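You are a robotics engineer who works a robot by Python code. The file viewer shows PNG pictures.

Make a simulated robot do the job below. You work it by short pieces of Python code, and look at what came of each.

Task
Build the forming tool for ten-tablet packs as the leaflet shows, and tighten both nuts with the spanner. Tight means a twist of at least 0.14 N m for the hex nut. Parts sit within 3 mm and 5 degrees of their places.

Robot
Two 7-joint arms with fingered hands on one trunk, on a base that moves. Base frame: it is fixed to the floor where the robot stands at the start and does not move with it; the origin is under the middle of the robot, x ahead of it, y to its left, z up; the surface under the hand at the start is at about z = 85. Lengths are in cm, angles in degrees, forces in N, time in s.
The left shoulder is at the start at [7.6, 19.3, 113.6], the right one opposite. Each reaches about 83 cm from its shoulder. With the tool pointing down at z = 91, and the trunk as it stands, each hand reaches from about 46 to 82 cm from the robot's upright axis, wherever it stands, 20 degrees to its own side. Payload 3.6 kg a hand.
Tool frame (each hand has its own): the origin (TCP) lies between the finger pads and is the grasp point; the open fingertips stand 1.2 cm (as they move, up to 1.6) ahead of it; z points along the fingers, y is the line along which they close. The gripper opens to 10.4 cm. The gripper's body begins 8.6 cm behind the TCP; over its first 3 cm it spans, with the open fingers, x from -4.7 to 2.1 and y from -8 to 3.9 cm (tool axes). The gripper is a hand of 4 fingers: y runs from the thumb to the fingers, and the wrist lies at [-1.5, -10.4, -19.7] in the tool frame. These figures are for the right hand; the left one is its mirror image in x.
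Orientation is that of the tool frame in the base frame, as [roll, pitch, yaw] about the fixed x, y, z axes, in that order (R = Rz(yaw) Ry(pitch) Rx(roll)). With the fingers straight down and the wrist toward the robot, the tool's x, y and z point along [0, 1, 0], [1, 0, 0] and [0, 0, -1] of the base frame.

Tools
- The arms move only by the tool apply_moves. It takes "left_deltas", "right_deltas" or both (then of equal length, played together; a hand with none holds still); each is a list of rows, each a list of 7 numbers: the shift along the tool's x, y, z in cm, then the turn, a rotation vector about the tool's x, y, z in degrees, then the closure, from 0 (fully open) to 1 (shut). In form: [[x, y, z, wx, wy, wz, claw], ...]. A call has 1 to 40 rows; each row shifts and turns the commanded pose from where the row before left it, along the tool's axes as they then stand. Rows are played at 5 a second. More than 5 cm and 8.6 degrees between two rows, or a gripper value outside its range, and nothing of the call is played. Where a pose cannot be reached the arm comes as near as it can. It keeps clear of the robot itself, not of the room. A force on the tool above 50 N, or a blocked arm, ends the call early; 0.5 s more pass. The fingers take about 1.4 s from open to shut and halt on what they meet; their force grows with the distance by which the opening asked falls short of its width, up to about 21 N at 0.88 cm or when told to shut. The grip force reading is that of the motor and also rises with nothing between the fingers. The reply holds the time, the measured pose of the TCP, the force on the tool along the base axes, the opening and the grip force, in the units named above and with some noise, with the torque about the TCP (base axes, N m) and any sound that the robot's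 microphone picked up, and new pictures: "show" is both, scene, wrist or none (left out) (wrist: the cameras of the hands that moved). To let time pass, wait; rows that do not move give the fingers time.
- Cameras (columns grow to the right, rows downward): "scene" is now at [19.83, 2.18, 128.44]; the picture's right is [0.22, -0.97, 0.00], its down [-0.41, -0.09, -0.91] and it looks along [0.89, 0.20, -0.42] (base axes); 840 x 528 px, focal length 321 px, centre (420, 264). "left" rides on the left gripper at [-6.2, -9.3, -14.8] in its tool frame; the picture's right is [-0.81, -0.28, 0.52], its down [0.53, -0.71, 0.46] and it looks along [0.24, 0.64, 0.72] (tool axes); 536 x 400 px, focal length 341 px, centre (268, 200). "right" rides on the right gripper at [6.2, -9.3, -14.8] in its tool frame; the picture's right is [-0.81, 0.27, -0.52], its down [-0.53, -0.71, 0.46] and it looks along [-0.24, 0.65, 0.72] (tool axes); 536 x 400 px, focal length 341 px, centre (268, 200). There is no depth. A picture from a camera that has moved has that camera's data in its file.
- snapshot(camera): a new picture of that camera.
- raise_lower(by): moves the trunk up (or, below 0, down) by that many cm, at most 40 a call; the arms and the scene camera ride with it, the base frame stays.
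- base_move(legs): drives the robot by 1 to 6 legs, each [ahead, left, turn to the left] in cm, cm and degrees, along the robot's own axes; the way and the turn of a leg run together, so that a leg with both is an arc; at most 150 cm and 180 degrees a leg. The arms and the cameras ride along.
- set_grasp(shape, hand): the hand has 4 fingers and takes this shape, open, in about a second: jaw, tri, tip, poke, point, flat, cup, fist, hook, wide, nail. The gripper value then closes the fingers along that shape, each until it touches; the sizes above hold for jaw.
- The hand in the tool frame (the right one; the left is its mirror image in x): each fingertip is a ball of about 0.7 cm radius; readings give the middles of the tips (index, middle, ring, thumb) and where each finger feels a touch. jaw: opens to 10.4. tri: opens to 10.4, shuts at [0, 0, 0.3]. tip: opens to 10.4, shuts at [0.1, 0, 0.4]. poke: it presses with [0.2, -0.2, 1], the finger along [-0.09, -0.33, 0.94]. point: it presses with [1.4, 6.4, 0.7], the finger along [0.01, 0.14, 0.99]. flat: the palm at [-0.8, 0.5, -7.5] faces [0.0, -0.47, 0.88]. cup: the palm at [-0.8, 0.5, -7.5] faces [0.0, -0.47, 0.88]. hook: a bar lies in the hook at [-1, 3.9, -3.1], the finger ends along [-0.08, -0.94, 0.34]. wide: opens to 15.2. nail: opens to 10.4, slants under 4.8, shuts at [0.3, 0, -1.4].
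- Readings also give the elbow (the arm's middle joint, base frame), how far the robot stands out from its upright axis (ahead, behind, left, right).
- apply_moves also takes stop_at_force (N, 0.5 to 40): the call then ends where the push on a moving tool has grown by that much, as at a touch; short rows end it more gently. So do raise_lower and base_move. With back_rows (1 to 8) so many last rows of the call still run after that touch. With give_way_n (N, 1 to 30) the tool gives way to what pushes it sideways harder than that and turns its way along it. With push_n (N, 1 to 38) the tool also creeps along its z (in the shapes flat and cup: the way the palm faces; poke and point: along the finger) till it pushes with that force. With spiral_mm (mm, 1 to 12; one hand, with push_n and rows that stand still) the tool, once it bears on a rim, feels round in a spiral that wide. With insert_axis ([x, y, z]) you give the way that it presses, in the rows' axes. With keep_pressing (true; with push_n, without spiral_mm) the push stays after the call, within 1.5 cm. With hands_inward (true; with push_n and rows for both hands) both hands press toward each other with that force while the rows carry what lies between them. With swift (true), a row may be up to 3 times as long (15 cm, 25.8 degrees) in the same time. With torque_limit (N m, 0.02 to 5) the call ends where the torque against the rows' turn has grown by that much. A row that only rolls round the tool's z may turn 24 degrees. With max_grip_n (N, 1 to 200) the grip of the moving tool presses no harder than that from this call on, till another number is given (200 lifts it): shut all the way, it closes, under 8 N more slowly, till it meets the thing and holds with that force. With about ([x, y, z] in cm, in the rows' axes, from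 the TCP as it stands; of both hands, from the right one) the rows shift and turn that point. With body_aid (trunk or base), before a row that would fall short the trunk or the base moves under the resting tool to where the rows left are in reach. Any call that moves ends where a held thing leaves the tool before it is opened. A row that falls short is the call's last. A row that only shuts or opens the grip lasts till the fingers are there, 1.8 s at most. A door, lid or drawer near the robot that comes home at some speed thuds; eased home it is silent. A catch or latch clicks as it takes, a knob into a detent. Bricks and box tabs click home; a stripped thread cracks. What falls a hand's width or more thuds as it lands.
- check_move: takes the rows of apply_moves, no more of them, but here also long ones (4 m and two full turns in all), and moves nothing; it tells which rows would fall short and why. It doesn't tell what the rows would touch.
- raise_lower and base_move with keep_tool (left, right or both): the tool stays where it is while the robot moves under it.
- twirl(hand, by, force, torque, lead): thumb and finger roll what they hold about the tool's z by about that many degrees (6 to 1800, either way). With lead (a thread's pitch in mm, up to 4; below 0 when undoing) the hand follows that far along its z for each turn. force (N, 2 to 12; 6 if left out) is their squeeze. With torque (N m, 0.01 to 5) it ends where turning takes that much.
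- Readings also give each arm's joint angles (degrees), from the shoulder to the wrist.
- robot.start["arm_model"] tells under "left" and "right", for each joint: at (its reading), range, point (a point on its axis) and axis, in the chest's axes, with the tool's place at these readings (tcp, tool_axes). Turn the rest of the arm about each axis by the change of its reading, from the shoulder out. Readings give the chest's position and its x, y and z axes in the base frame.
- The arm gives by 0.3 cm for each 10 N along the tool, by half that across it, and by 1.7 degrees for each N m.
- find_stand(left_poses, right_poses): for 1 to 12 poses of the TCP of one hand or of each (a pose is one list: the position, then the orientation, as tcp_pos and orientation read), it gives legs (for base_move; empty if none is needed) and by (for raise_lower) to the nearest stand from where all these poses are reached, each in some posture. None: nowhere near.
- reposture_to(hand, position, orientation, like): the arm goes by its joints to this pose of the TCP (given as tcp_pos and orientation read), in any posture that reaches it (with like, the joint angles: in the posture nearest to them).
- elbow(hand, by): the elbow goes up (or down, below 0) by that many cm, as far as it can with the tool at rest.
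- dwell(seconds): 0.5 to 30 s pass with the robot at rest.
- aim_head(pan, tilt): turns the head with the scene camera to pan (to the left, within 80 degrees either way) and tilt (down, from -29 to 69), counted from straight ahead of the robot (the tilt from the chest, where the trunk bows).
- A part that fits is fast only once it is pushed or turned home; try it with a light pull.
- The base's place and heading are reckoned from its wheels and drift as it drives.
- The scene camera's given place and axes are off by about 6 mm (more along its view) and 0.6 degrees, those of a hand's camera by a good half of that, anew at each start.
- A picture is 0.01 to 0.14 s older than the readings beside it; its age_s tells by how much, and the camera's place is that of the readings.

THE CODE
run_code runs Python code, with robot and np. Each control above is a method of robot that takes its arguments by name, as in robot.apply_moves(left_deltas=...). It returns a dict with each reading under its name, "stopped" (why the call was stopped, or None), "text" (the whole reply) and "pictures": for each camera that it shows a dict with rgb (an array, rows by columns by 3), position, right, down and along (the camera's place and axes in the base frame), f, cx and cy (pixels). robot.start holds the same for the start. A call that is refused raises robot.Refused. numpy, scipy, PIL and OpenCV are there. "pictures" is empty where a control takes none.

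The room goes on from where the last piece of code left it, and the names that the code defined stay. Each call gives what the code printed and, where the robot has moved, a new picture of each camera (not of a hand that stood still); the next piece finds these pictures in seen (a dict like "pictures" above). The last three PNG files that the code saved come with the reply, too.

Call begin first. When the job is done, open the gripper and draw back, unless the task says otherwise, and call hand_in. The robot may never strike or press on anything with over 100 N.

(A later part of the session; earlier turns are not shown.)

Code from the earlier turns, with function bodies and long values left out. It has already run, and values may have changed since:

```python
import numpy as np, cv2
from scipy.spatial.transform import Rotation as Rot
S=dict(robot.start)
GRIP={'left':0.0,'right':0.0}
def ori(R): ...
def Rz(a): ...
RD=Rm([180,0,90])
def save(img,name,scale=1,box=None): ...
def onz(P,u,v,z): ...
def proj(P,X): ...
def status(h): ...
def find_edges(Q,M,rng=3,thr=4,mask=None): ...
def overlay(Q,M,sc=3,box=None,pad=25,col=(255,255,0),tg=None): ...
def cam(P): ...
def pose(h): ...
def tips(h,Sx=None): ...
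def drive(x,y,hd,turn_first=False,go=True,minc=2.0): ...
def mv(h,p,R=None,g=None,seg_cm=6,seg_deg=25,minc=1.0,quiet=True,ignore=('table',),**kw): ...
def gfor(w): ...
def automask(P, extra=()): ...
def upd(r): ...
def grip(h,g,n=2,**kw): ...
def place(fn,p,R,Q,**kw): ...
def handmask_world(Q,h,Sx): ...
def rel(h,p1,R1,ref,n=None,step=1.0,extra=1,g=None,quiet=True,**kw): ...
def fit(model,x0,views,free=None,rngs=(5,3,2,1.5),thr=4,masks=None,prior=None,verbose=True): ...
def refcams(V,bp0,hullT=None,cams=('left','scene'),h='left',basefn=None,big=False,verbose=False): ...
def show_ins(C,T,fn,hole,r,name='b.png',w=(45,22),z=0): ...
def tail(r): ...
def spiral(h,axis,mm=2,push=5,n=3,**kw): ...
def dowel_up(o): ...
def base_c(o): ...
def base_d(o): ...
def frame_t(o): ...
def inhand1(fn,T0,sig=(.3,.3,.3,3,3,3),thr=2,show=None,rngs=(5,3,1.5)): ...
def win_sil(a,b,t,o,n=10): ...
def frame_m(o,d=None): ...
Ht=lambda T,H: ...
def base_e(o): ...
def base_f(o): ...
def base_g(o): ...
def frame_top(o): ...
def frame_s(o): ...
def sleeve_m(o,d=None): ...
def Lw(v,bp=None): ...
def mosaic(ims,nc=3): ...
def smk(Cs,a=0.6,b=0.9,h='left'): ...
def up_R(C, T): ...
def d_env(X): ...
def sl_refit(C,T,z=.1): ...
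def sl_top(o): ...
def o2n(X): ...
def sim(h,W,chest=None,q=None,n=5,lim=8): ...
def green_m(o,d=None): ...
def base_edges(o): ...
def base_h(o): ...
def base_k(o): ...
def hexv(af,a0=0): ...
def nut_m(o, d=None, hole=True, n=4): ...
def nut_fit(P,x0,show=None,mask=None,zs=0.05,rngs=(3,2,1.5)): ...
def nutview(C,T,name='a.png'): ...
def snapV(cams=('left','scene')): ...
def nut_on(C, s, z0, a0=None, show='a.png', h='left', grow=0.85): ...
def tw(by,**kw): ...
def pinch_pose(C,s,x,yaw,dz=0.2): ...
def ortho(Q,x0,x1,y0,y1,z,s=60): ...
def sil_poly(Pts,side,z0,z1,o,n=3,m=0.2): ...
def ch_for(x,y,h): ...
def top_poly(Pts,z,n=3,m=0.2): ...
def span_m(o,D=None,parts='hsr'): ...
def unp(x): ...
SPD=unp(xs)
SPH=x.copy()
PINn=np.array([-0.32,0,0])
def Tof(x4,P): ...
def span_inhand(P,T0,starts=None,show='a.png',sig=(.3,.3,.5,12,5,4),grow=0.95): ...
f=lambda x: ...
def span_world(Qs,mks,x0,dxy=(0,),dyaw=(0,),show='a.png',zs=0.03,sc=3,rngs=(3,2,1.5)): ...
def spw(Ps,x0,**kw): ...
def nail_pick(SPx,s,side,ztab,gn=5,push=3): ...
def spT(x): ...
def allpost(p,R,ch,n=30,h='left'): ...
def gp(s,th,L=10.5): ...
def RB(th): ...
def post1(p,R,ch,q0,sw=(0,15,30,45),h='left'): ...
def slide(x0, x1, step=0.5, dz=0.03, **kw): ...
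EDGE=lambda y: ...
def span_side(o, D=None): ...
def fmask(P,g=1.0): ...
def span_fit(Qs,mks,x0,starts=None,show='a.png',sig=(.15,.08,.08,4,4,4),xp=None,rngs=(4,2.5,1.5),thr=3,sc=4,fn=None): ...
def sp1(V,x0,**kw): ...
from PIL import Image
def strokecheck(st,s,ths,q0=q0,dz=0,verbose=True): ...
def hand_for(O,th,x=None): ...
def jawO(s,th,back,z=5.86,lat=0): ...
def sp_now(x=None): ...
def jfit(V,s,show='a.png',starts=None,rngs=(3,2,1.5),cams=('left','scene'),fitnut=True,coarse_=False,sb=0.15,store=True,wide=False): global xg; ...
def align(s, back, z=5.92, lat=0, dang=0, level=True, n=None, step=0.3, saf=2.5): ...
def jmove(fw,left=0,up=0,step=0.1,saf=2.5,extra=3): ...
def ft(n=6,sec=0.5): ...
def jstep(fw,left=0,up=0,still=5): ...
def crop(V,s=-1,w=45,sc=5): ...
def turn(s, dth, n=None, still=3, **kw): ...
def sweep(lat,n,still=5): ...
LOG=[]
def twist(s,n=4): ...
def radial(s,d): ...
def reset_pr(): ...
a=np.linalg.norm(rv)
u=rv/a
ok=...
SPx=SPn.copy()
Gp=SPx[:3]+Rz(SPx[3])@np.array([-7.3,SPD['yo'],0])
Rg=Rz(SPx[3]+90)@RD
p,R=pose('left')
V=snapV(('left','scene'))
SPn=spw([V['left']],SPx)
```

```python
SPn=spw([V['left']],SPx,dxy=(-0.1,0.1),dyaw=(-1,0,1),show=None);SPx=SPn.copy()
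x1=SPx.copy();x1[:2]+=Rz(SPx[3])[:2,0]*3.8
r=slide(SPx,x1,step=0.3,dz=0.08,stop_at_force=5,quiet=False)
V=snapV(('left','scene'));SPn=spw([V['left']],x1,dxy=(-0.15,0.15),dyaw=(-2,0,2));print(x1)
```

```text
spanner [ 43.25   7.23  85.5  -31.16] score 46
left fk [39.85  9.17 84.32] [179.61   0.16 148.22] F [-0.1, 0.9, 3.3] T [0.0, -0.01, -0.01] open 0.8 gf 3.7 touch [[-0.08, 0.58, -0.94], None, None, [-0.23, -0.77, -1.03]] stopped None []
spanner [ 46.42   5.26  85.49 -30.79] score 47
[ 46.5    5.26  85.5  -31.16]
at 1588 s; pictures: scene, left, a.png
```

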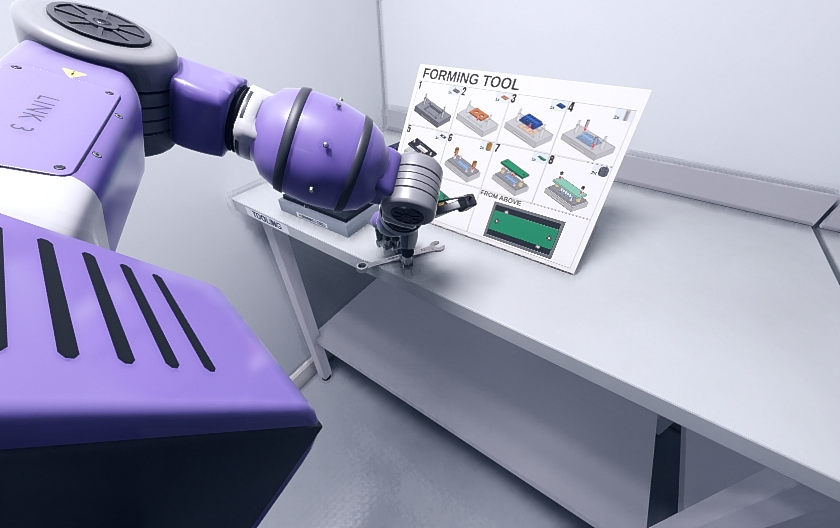

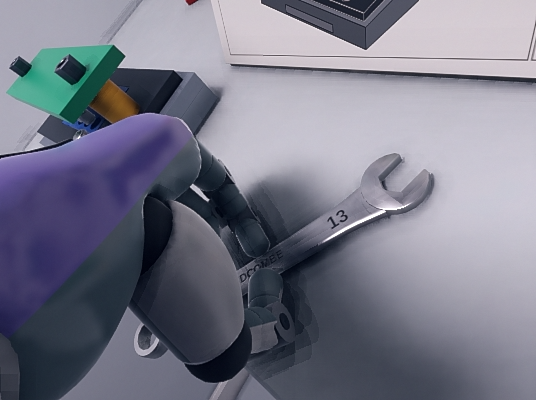

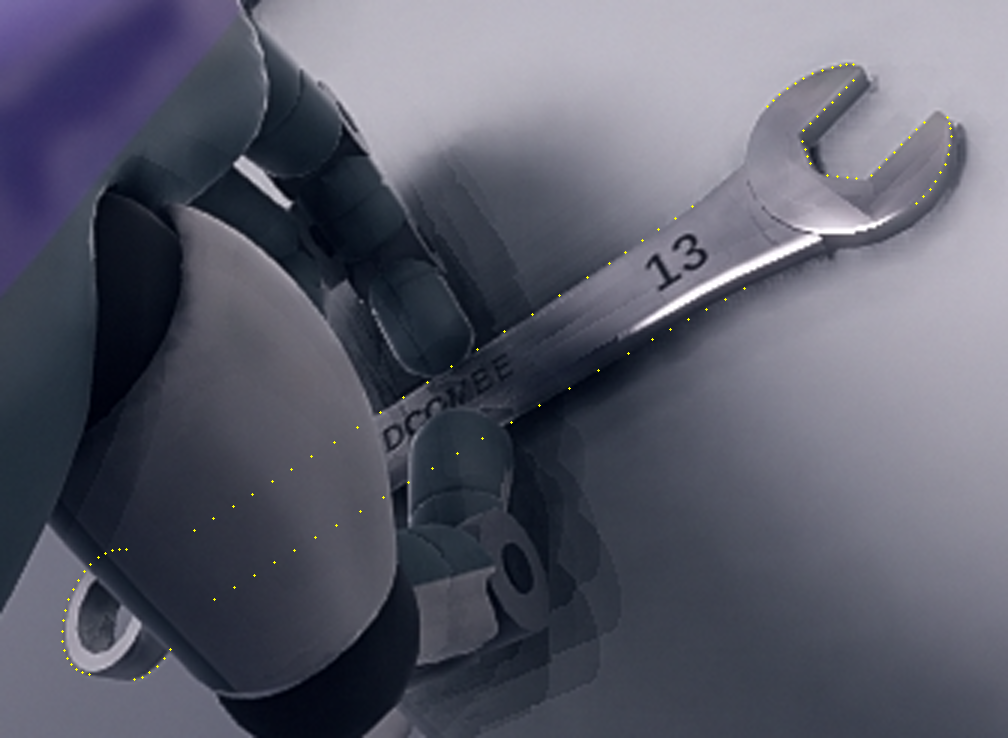

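```python
SPx=SPn.copy()
p,R=pose('left');r=rel('left',p+[0,0,0.55],R,(p,R),step=0.1,extra=4,quiet=False);print(r['left_mean force'])
V=snapV(('left','scene'))
def span6(V,x0,starts,cams=('left',),show='a.png'):
    Ps=[V[c] for c in cams];Qs=[cam(P) for P in Ps];mks=[automask(P) if P['cam']=='left' else handmask_world(cam(P),'left',P['S']) for P in Ps]
    m=lambda x,k,P:(Qs[k],place(span_m,x[:3],Rot.from_euler('xyz',[x[5],x[4],x[3]],degrees=True).as_matrix(),Qs[k]));best=None
    for d in starts:
        xs=np.r_[x0[:4],0,0]+d
        x=fit(m,xs,Ps,masks=mks,rngs=(3,2,1.5),thr=3,verbose=False,prior=lambda x:0.4*np.array([(x[2]-xs[2])/0.1,x[5]/4]));s=0
        for k,Q in enumerate(Qs):
            _,M=m(x,k,None);tg,n,ok=find_edges(Q,M,1.5,3,mks[k]);e=((proj(Q,M[:,:3])-tg)*n).sum(1)[ok];s+=np.exp(-(e/0.5)**2).sum()
        if best is None or s>best[0]:best=(s,x)
    x=best[1];Rs=Rot.from_euler('xyz',[x[5],x[4],x[3]],degrees=True).as_matrix()
    print('score %.0f'%best[0],x,'ring bottom',x[:3]+Rs@np.array([-14.94,-0.21,-0.69]))
    save(mosaic([overlay(*m(x,k,None),3 if Qs[k]['cam']!='scene' else 8,pad=15) for k in range(len(Qs))],1),show);return x
x6=span6(V,SPx,[np.array([0,0,dz,dy,pt,0]) for dz,pt in((0,0),(0,2),(0,4),(0.4,0),(0.8,-3)) for dy in(-1,1)])
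Image.fromarray(V['scene']['rgb'][220:300,335:465]).resize((1040,640),Image.LANCZOS).save('b.png')
```

```text
left fk [39.89  9.32 84.74] [179.61   0.08 148.33] F [-0.2, -0.2, -0.5] T [0.01, 0.0, -0.02] open 0.74 gf 3.9 touch [[0.0, 0.44, -0.84], None, None, [-0.16, -0.85, -0.83]] stopped None []
[-0.02, 0.01, -0.45]
score 50 [ 46.51   5.41  85.47 -31.69   0.97  -2.43] ring bottom [33.66 13.06 85.05]
at 1590 s; pictures: scene, left, a.png, b.png
```

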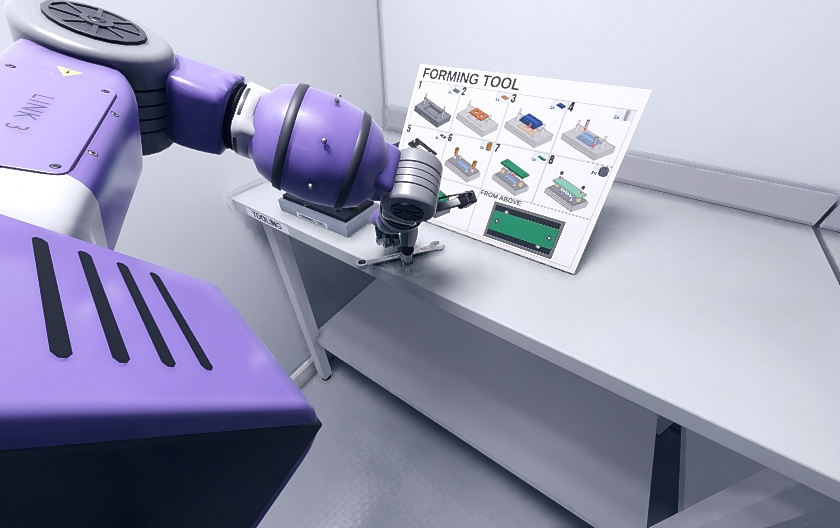

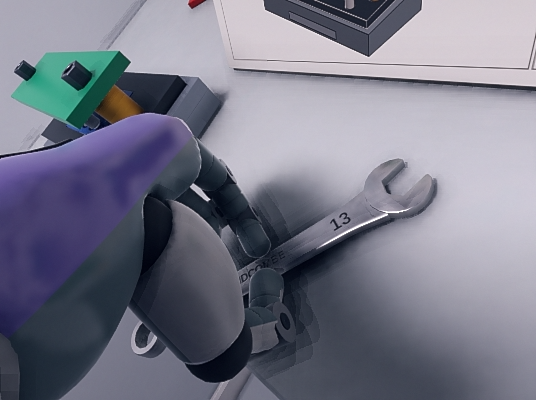

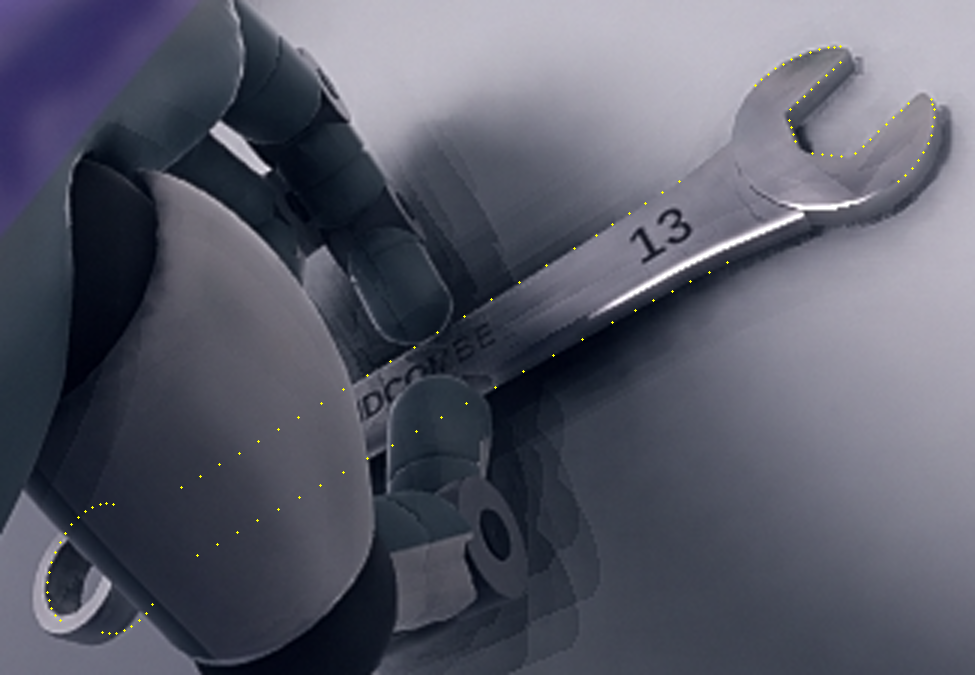

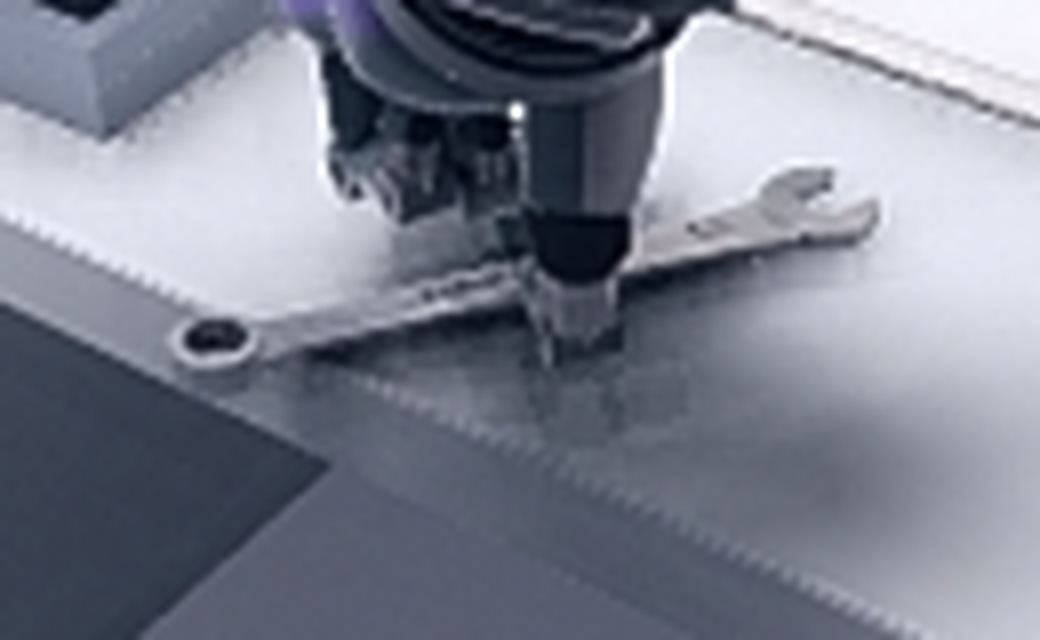

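```python
SPx=np.r_[x6[:2],85.5,x6[3]]
def about_pinch(x0,x1,t):
    g=np.array([-7.3,SPD['yo'],0]);G0=x0[:3]+Rz(x0[3])@g;G1=x1[:3]+Rz(x1[3])@g;a=x0[3]+(x1[3]-x0[3])*t
    return np.r_[G0+(G1-G0)*t-Rz(a)@g,a]
SPT=SPH+[0.1,-0.1,-0.06,0]
xm=about_pinch(SPx,SPT,0.55);print(xm)
r=slide(SPx,xm,step=0.3,dz=0.05,stop_at_force=4,quiet=False);status('left')
V=snapV(('left','scene'))
x6=span6(V,xm,[np.array([0,0,0,dy,pt,0]) for pt in(1,2.5,4) for dy in(-2,0,2,5)])
```

```text
[ 44.87  -4.31  85.5  -62.03]
left fk [41.13  2.38 84.79] [179.6    0.5  118.37] F [0.8, 0.3, -0.5] T [0.02, -0.01, 0.0] open 0.75 gf 4.0 touch [[-0.13, 0.5, -0.8], None, None, [-0.11, -0.85, -0.85]] stopped None []
  q [-21.7, 115.5, 34.2, 118.8, 51.0, -65.0, 102.6] elbow [13.64, 18.37, 117.24] {'leaf': (8.7, 'hand3'), 'lwall': (35.2, 'elbow'), 'bwall': (49.8, 'hand3'), 'table': (0.3, 'tip')}
score 31 [ 44.77  -4.34  85.62 -56.49   0.76  10.29] ring bottom [36.45  8.08 85.1 ]
at 1595 s; pictures: scene, left, a.png
```

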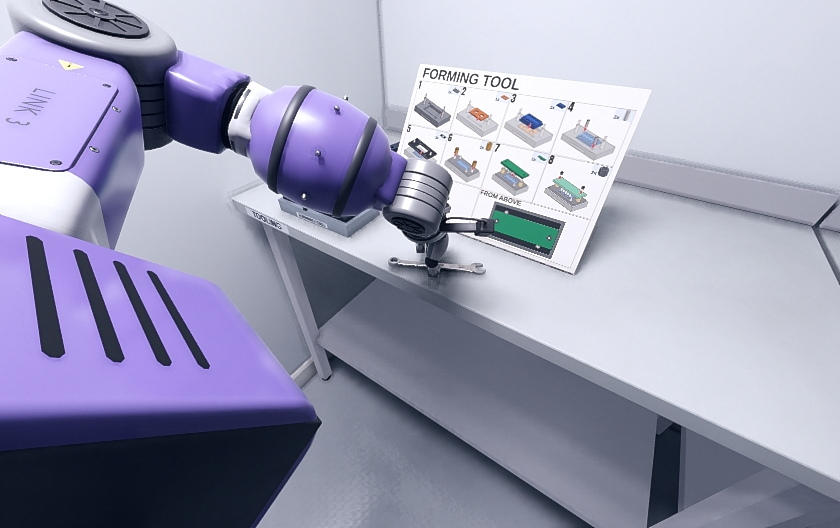

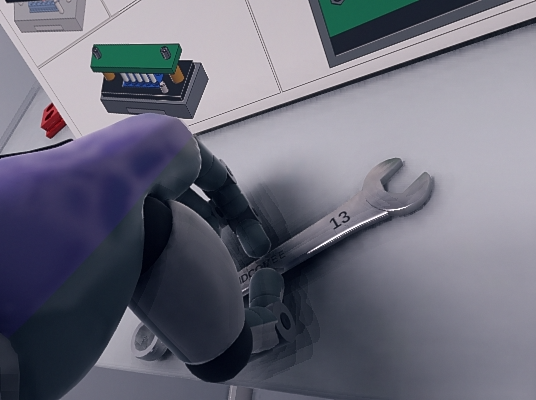

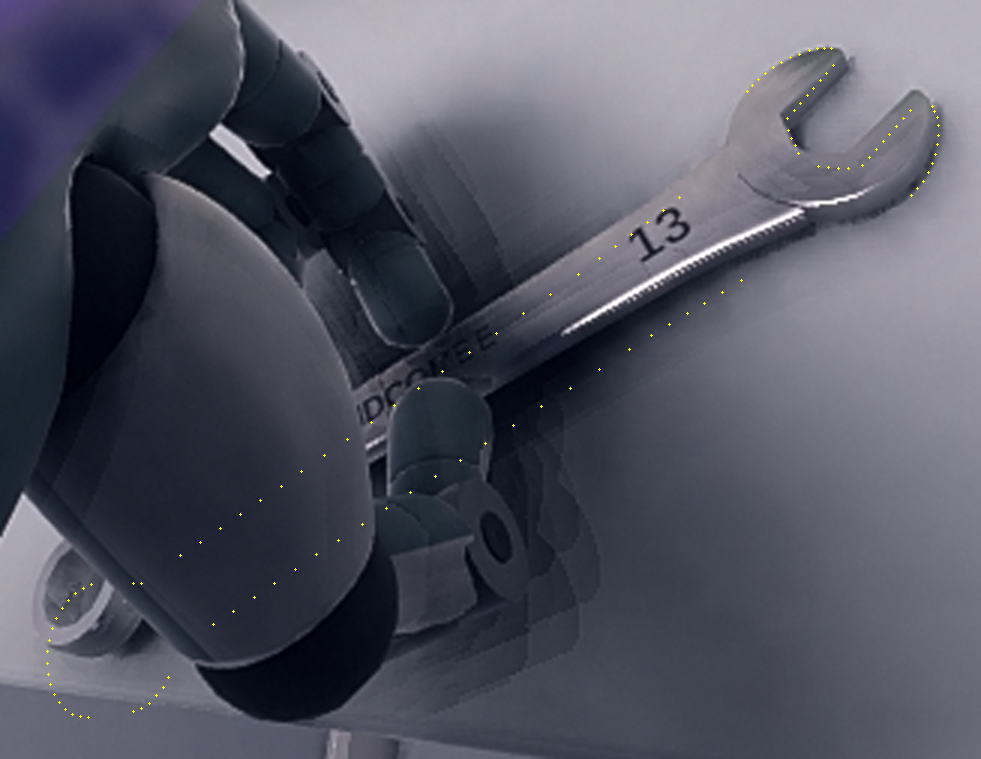

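```python
r=slide(xm,SPT,step=0.3,dz=0.0,stop_at_force=4,quiet=False);status('left')
p,R=pose('left');r=rel('left',p+[0,0,-0.33],R,(p,R),step=0.08,extra=3,stop_at_force=2.5,quiet=False)
r=grip('left',gfor(2.4),n=4)
p,R=pose('left');r=rel('left',p+[0,0,5],R,(p,R),step=0.6,quiet=False)
V=snapV(('left','scene'));SPn=spw([V['left']],SPT+[0,0,0.06,0],dxy=(-0.2,0,0.2),dyaw=(-2,0,2));print(SPH)
```

```text
left fk [42.19 -3.36 84.83] [179.61   0.45  93.37] F [0.0, -0.6, -1.8] T [0.0, -0.01, 0.01] open 0.79 gf 4.3 touch [[0.02, 0.51, -0.8], None, None, [-0.16, -0.91, -0.78]] stopped None []
  q [-22.2, 118.8, 34.1, 118.0, 50.7, -49.4, 85.6] elbow [14.86, 17.34, 117.84] {'leaf': (7.3, 'hand3'), 'lwall': (36.3, 'elbow'), 'bwall': (48.2, 'hand3'), 'table': (0.4, 'tip')}
left fk [42.23 -3.42 84.62] [179.5    0.53  93.34] F [-0.6, -0.8, 0.2] T [-0.01, 0.01, 0.0] open 0.8 gf 4.2 touch [[0.0, 0.5, -0.81], None, None, [-0.05, -0.89, -0.75]] stopped None []
left fk [42.17 -3.44 84.48] [179.61   0.58  93.31] F [-0.7, 0.5, -0.4] T [0.0, 0.03, 0.02] open 2.36 gf 0.0 touch None stopped None []
left fk [42.08 -3.39 89.7 ] [179.6    0.52  93.25] F [0.1, -0.4, 0.7] T [0.0, 0.0, -0.01] open 2.36 gf 0.1 touch None stopped None []
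spanner [ 42.9  -10.98  85.56 -84.8 ] score 49
[ 42.65 -10.89  85.56 -86.84]
at 1605 s; pictures: scene, left, a.png
```

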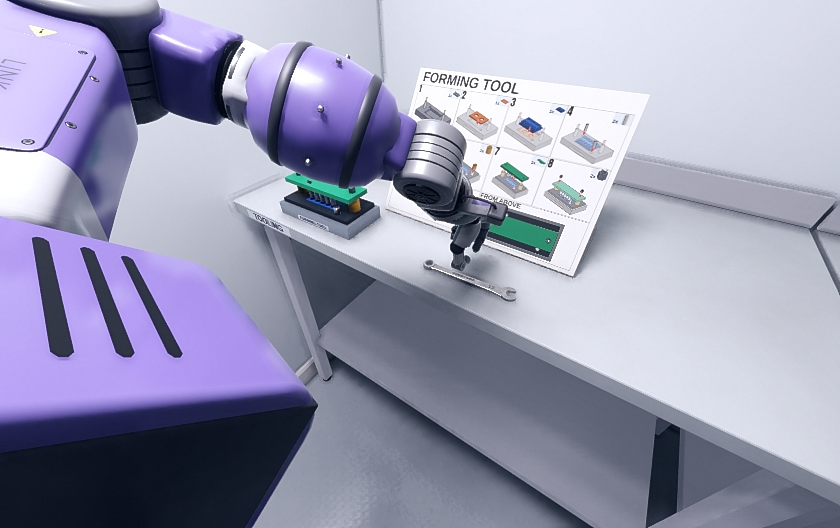

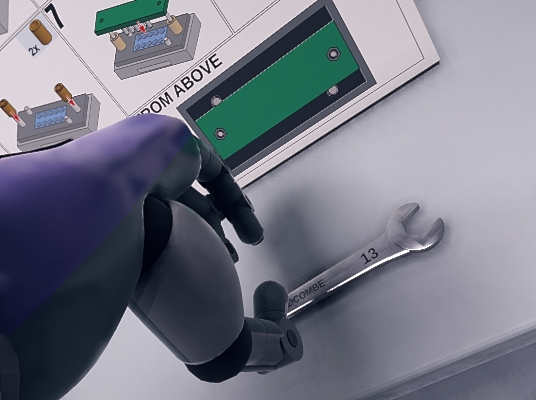

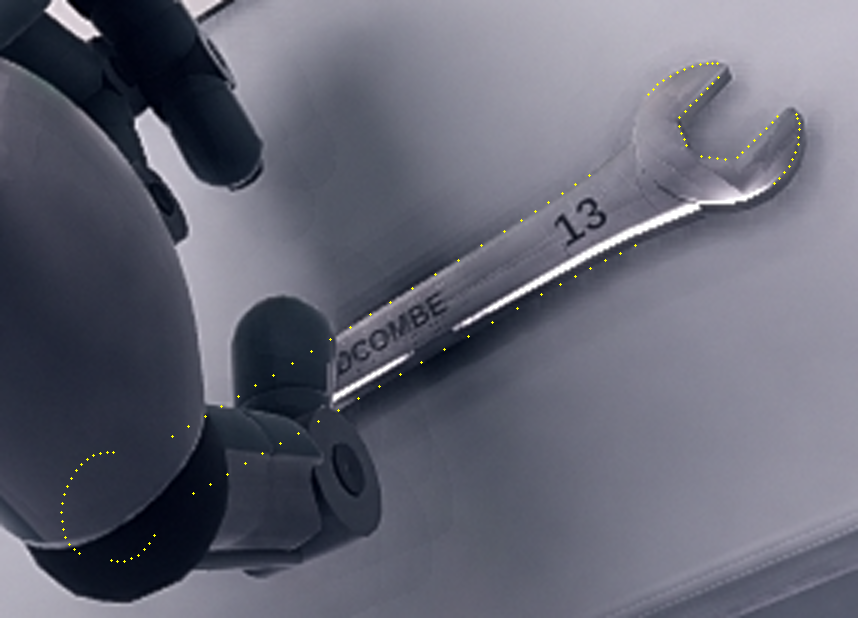

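```python
p,R=pose('left');r=mv('left',[37,-1,97],R,step=2,stop_at_force=5)
r=mv('left',[33,17,100],Rz(35)@RD,stop_at_force=5,quiet=False);status('left')
r=mv('left',[31.5,24,100],Rz(35)@RD,stop_at_force=5,quiet=False);status('left')
V=snapV(('left','scene'))
BP=np.array([42.9,31.85,87.95,3.5]);BPn=BP.copy()
C=refcams(V,BP,None,cams=('left',),big=True);print(C['bp'])
for s_,a_ in((-1,-37.5),(1,-28.7)):
    x=nut_on(C,s_,6.17,a0=a_%60,show=None)
Q=cam(V['left']);M=place(base_k,C['bp'][:3],C['Rb'],Q)
save(overlay(Q,M,4,pad=15),'a.png')
u=proj(Q,C['bp'][:3]+[0,0,3]).astype(int)
Image.fromarray(V['left']['rgb'][max(0,u[1]-100):u[1]+100,max(0,u[0]-150):u[0]+150]).resize((1200,800),Image.LANCZOS).save('b.png')
Image.fromarray(robot.start['pictures']['scene']['rgb']).save('c.png')
```

```text
left fk [ 32.9   17.11 100.07] [-179.99   -0.24  125.28] F [0.0, 0.0, 0.8] T [-0.01, -0.01, 0.02] open 2.36 gf 0.1 touch None stopped None []
  q [16.9, 75.5, 43.3, 121.9, 56.8, -103.2, 55.5] elbow [1.79, 23.71, 104.84] {'leaf': (22.7, 'tip'), 'lwall': (29.5, 'elbow'), 'bwall': (59.5, 'hand3'), 'table': (15.7, 'tip')}
left fk [ 31.45  24.04 100.02] [-179.97   -0.18  124.84] F [1.2, -0.3, -0.5] T [-0.01, 0.03, 0.01] open 2.36 gf 0.0 touch None stopped None []
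  q [15.0, 68.3, 53.1, 114.3, 53.2, -102.9, 38.6] elbow [-0.27, 22.99, 101.94] {'leaf': (23.8, 'tip'), 'lwall': (29.9, 'elbow'), 'bwall': (60.7, 'hand3'), 'table': (15.7, 'tip')}
n [136] med [0.13]
[42.94 31.97 87.94  3.39]
nut top z 6.15 heading 19.8 off [0.01 0.01] score 32 in tool [-6.54 10.01  5.9 ]
nut top z 6.17 heading 31.3 off [0. 0.] score 0 in tool [ 6.41 17.92  5.91]
at 1623 s; pictures: scene, left, a.png, b.png, c.png
```

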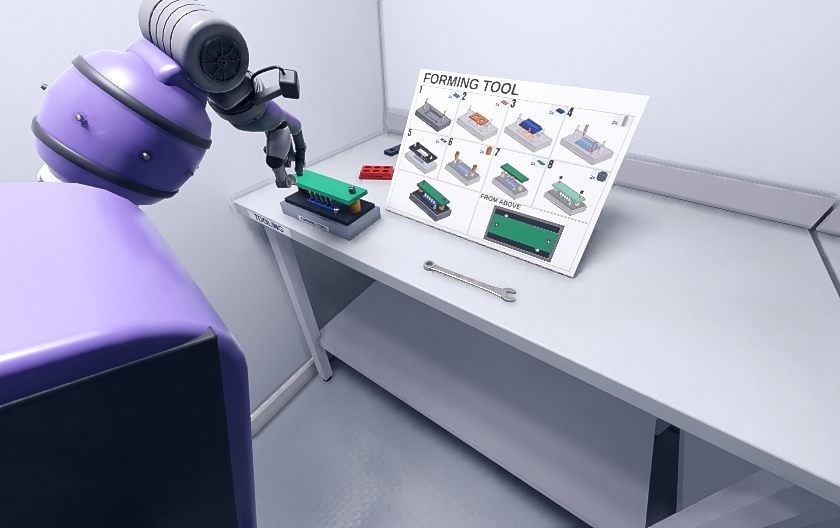

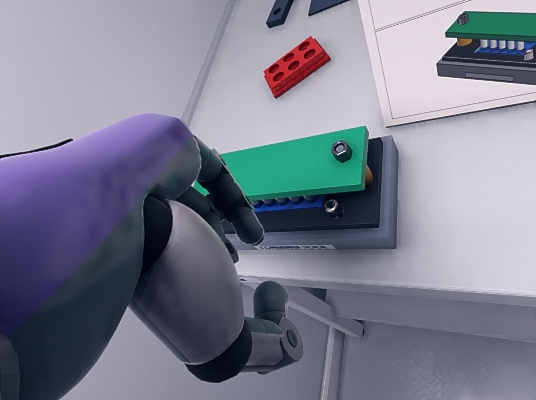

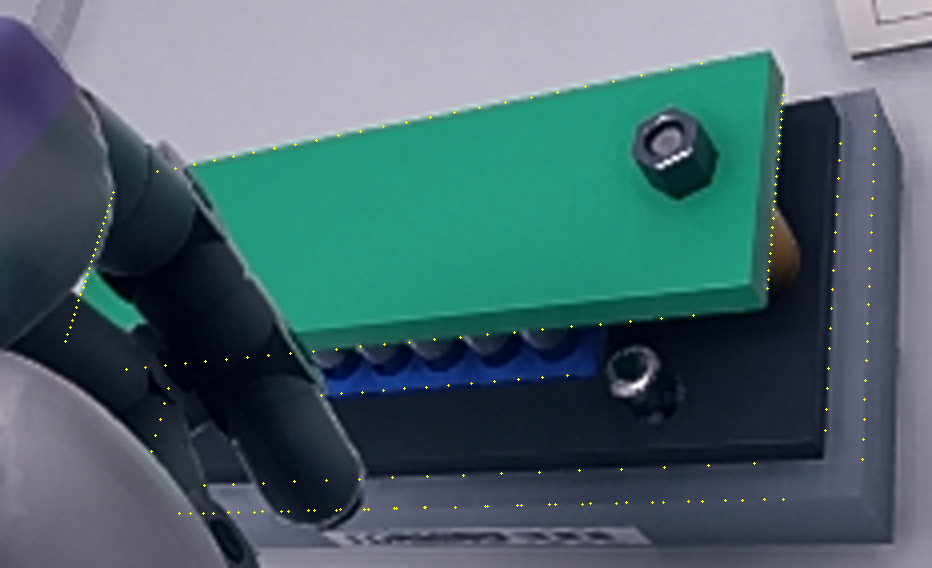

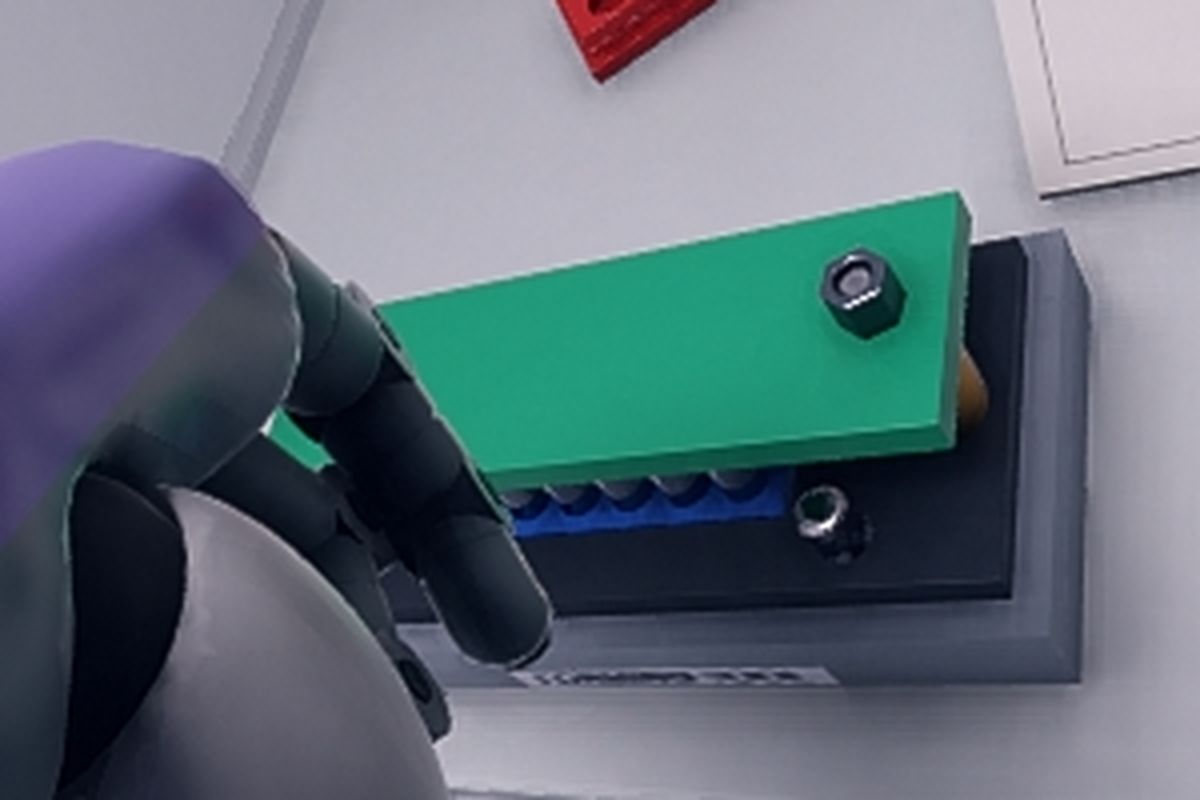

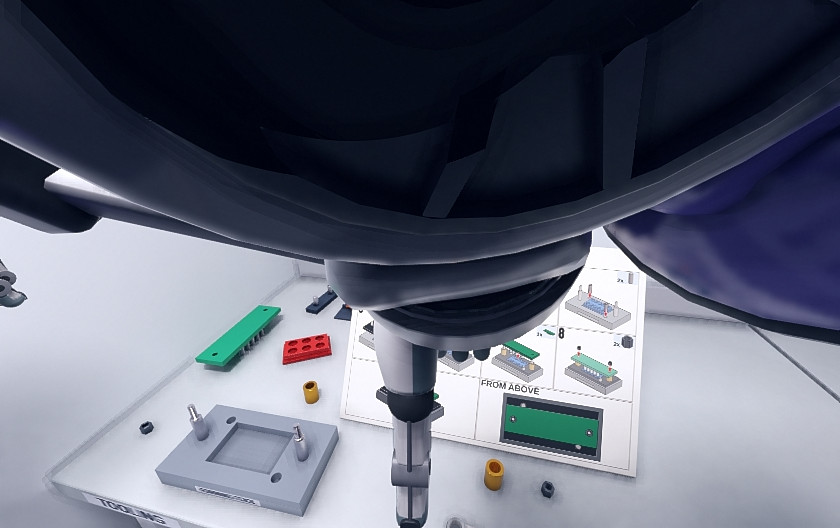

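```python
r=mv('left',[31.5,37,100],Rz(35)@RD,stop_at_force=5,quiet=False);status('left')
V=snapV(('left','scene'))
C=refcams(V,BP,None,cams=('left',),big=True);print(C['bp'])
for s_,a_ in((-1,-39),(1,-28.7)):
    x=nut_on(C,s_,6.17,a0=a_%60,show=None)
Q=cam(V['left']);u=proj(Q,C['bp'][:3]+[0,0,3]).astype(int)
u0=int(np.clip(u[0],150,386));v0=int(np.clip(u[1],100,300))
Image.fromarray(V['left']['rgb'][v0-100:v0+100,u0-150:u0+150]).resize((1200,800),Image.LANCZOS).save('b.png')
P0=dict(robot.start['pictures']['scene']);Q1=cam(V['scene'])
def redc(P):
    im=P['rgb'].astype(int);m=(im[...,0]>110)&(im[...,0]>2*im[...,1])&(im[...,0]>1.8*im[...,2]);n,l,st,ce=cv2.connectedComponentsWithStats(m.astype(np.uint8));i=1+st[1:,4].argmax();return onz(P,*ce[i],85.8)
print('red block start',redc(P0),'now',redc(Q1))
print('leaflet foot start',onz(P0,340,419,85),onz(P0,636,477,85),'now',onz(Q1,386,213,85),onz(Q1,574,277,85))
print('tool base corner start',onz(P0,305,513,88),'now',Lw([-5.2,-10,0],C['bp']))
```

```text
left fk [ 31.56  36.97 100.06] [179.89   0.15 125.13] F [0.6, 0.5, -0.4] T [0.0, 0.01, -0.01] open 2.36 gf 0.0 touch None stopped None []
  q [16.5, 70.4, 58.1, 87.7, 52.0, -92.6, 15.6] elbow [0.19, 23.84, 102.92] {'leaf': (27.1, 'tip'), 'lwall': (17.7, 'hand3'), 'bwall': (60.1, 'hand3'), 'table': (15.7, 'tip')}
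n [124] med [0.11]
[42.93 31.85 87.94  3.3 ]
nut top z 6.17 heading 21.0 off [0. 0.] score 0 in tool [-17.17   2.34   6.  ]
nut top z 6.13 heading 36.6 off [-0.01  0.03] score 31 in tool [-4.22 10.37  6.02]
red block start [65.35 36.28 85.8 ] now [64.99 37.85 85.8 ]
leaflet foot start [52.06 22.56 85.  ] [ 52.52 -19.77  85.  ] now [51.18 22.61 85.  ] [ 53.91 -18.5   85.  ]
tool base corner start [37.55 19.5  88.  ] now [38.31 21.57 87.94]
at 1630 s; pictures: scene, left, b.png
```

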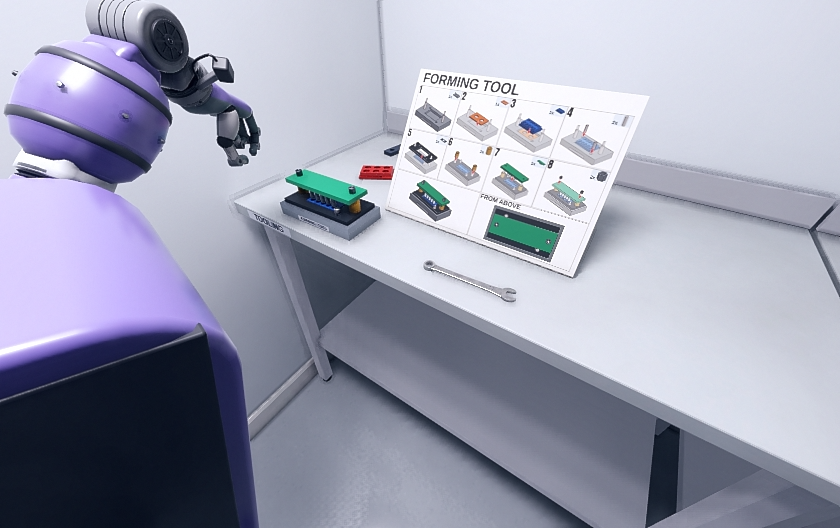

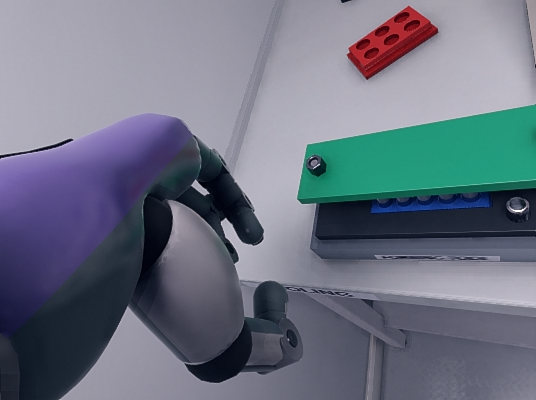

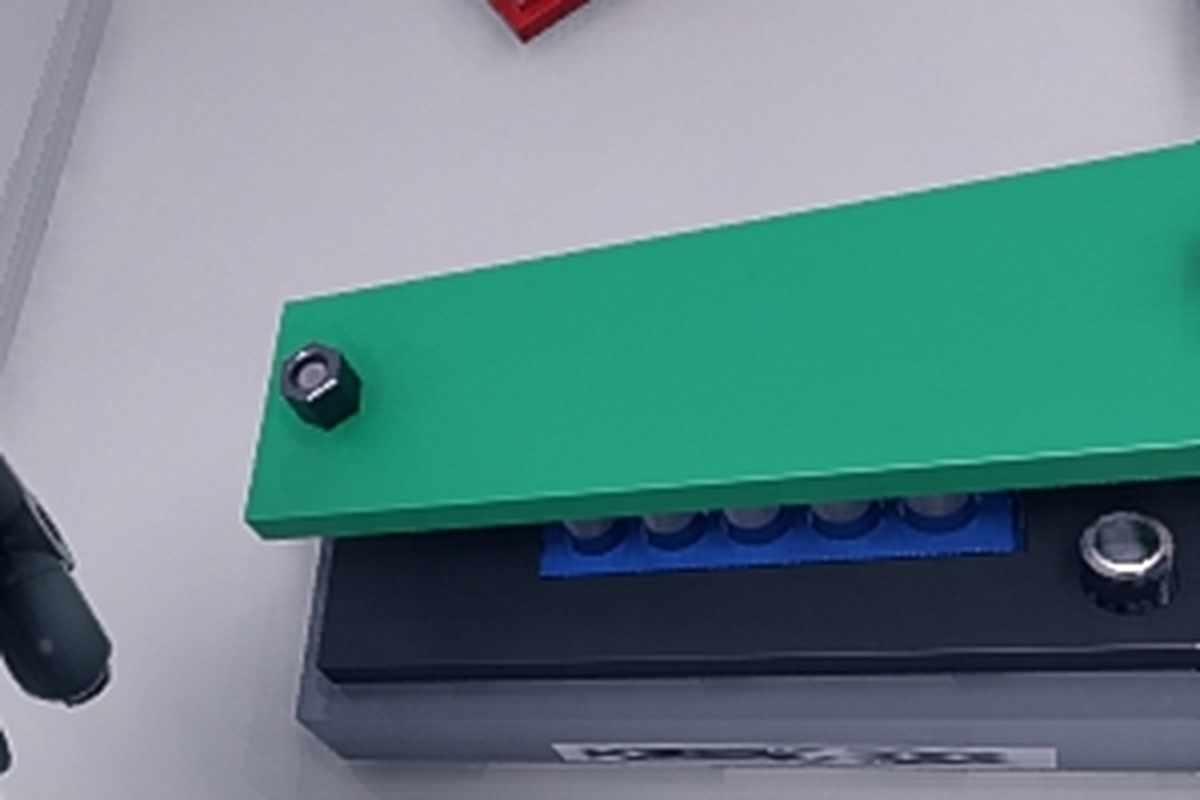

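```python
x=nut_on(C,1,6.15,show='a.png')
Ro=C['Qt'][0];p,R=C['hand']
ims=[]
for a_ in(10,20,30,40):
    t=R.T@(C['bp'][:3]+C['Rb']@np.array([x[2],7.6+x[3],x[0]])-p);M=place(nut_m,t,R.T@C['Rb']@Rz(a_),Ro,n=8);u=proj(Ro,t).astype(int)
    ims.append(overlay(Ro,M,14,(u[0]-16,u[1]-14,u[0]+18,u[1]+20)))
save(mosaic(ims,2),'b.png')
print([(s,round(float(y),1),round(float(m),3)) for s,y,m in LOG if s==1])
```

```text
nut top z 6.13 heading 36.7 off [-0.01  0.03] score 31 in tool [-4.22 10.37  6.02]
[(1, -36.2, 0.01), (1, -39.1, 0.015), (1, -42.1, 0.124), (1, -45.0, 0.141), (1, -48.9, 0.158), (1, -53.2, 0.166), (1, -56.7, 0.131), (1, -60.2, 0.212), (1, -63.2, 0.2), (1, -66.0, 0.18), (1, -68.9, 0.235), (1, -72.0, 0.241), (1, -72.0, 0.211), (1, -74.2, 0.214), (1, -76.6, 0.233), (1, -75.1, 0.081), (1, -73.7, 0.01)]
at 1630 s; pictures: a.png, b.png
```

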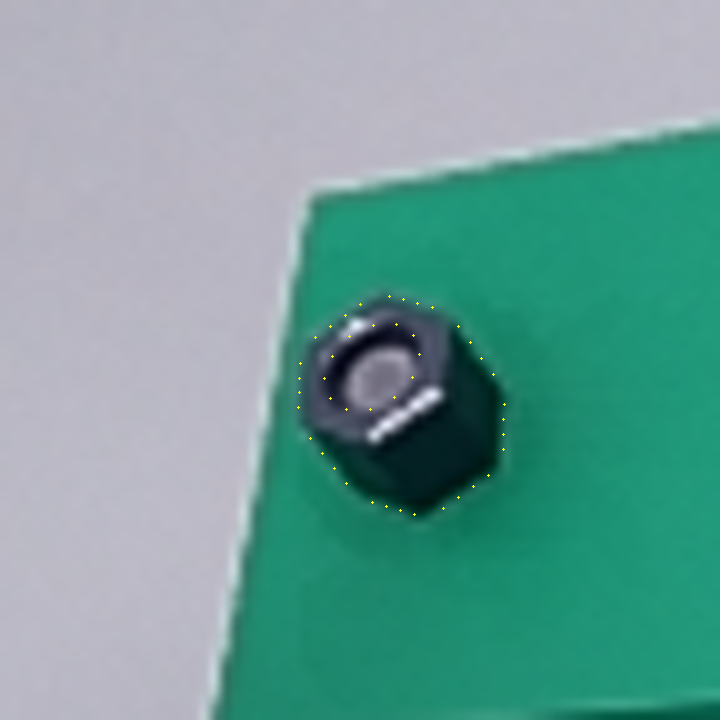

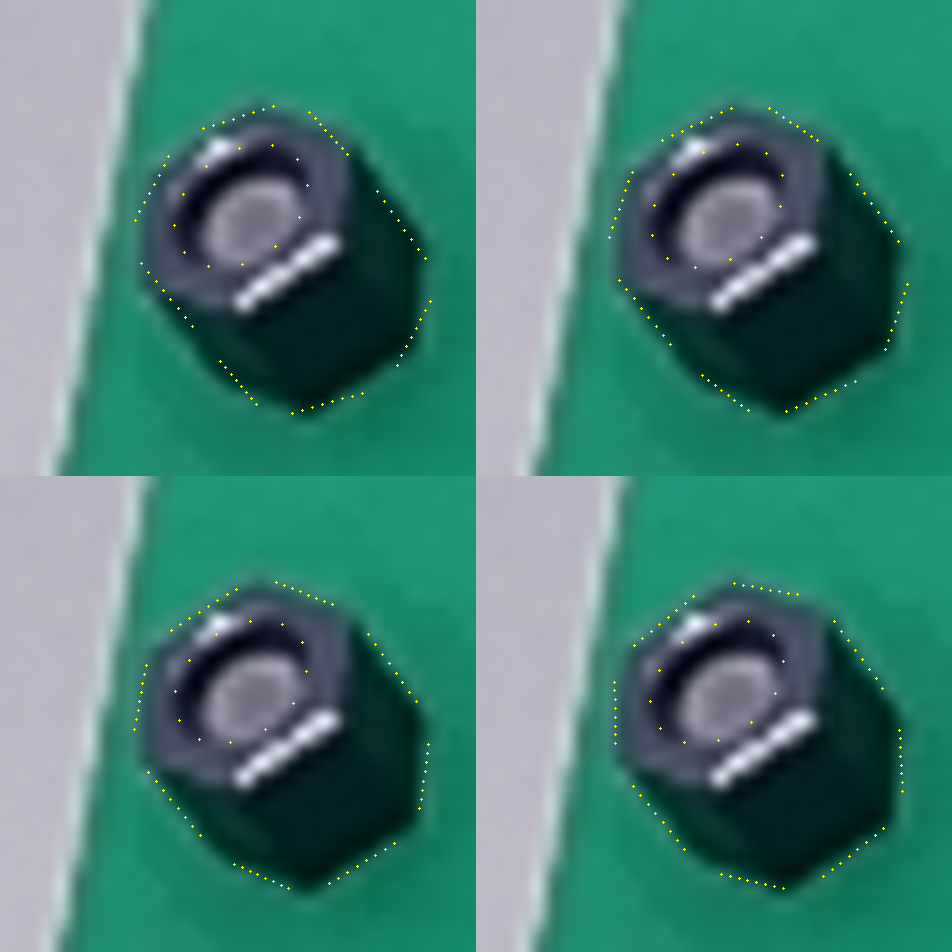

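```python
r=mv('left',[24,33,104],Rz(35)@RD,stop_at_force=5,quiet=False);status('left')
r=grip('left',0.0,n=3)
bx,by,hd=S['robot x, y, heading'];r=drive(bx-6,by,hd)
V=snapV(('scene',));print(pose('left')[0],pose('right')[0],S['left_opening'],S['right_opening'])
u=proj(cam(V['scene']),np.array([43,12,88.])).astype(int)
Image.fromarray(V['scene']['rgb'][u[1]-90:u[1]+90,u[0]-150:u[0]+150]).resize((1200,720),Image.LANCZOS).save('a.png')
```

```text
left fk [ 24.01  33.12 104.2 ] [179.86   0.03 125.12] F [0.8, 0.4, -0.4] T [0.02, 0.01, -0.03] open 2.36 gf 0.1 touch None stopped None []
  q [13.8, 64.3, 74.9, 104.9, 52.0, -110.7, 15.4] elbow [-2.08, 22.76, 100.45] {'leaf': (33.6, 'tip'), 'lwall': (21.3, 'hand3'), 'bwall': (67.8, 'hand3'), 'table': (21.6, 'tip')}
left fk [ 24.03  33.09 104.18] [-179.94   -0.01  125.03] F [-0.2, 0.4, 0.4] T [0.02, 0.0, 0.0] open 9.32 gf 0.1 touch None stopped None []
drive clearance {}
base [-20.37, -24.0, -9.2] None []
[ 17.92  33.04 104.1 ] [  0.65 -71.15 108.17] 9.32 10.37
at 1642 s; pictures: scene, right, left, a.png
```

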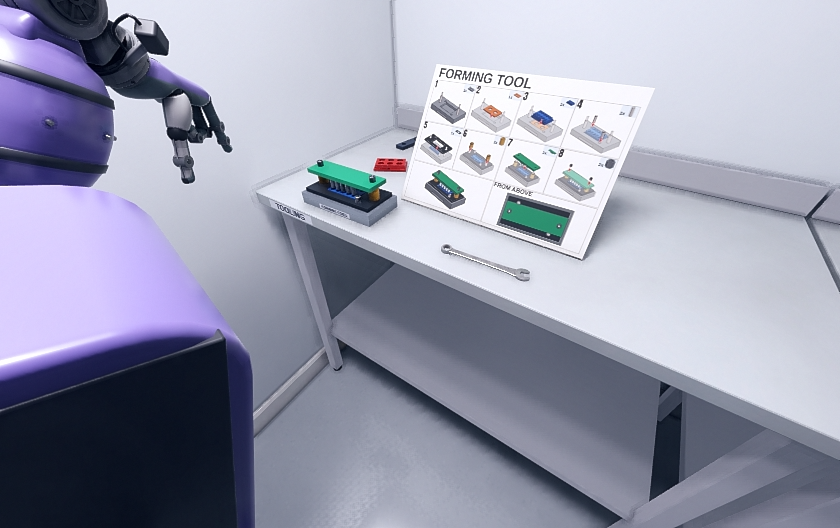

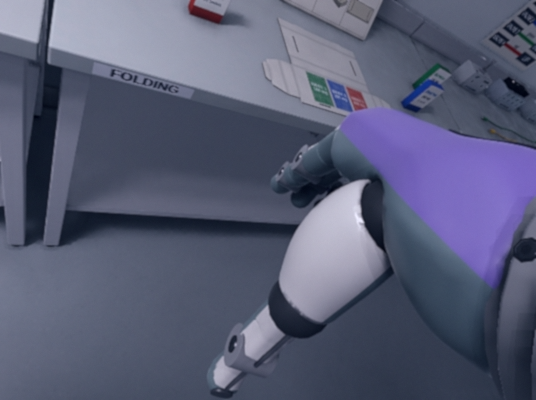

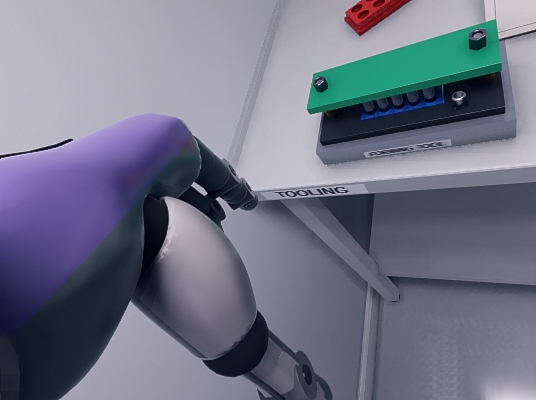

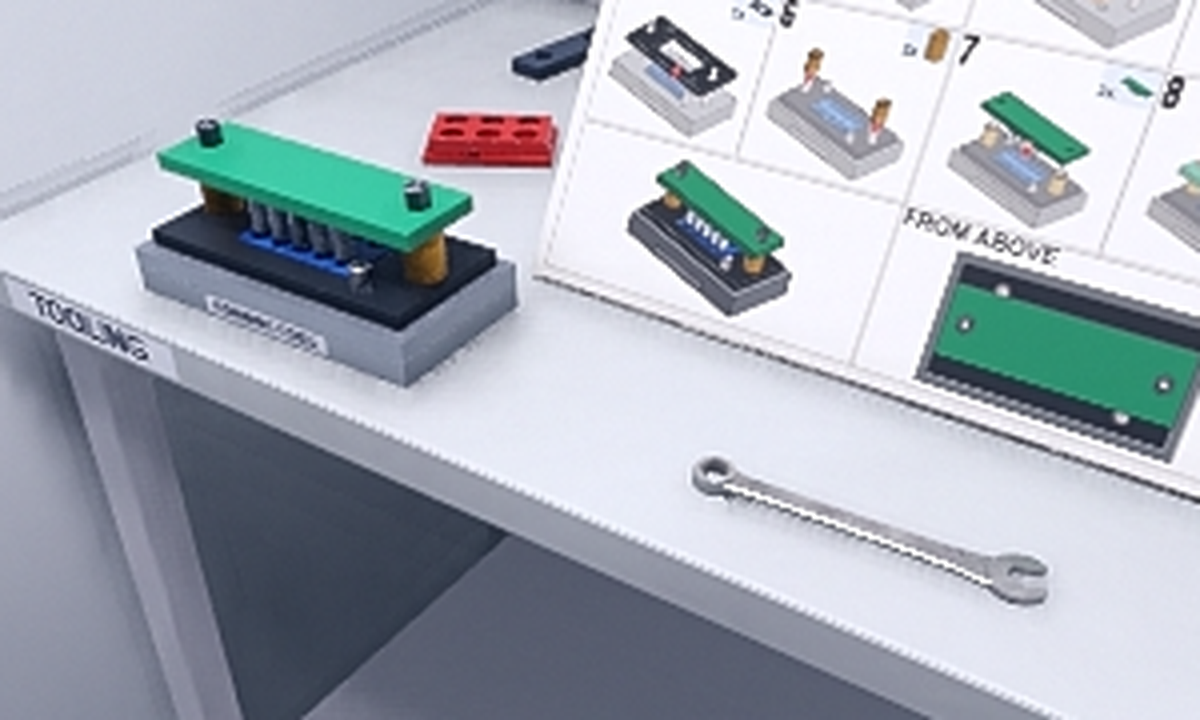

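Request:
hand_in()

```text
Handed in.
```

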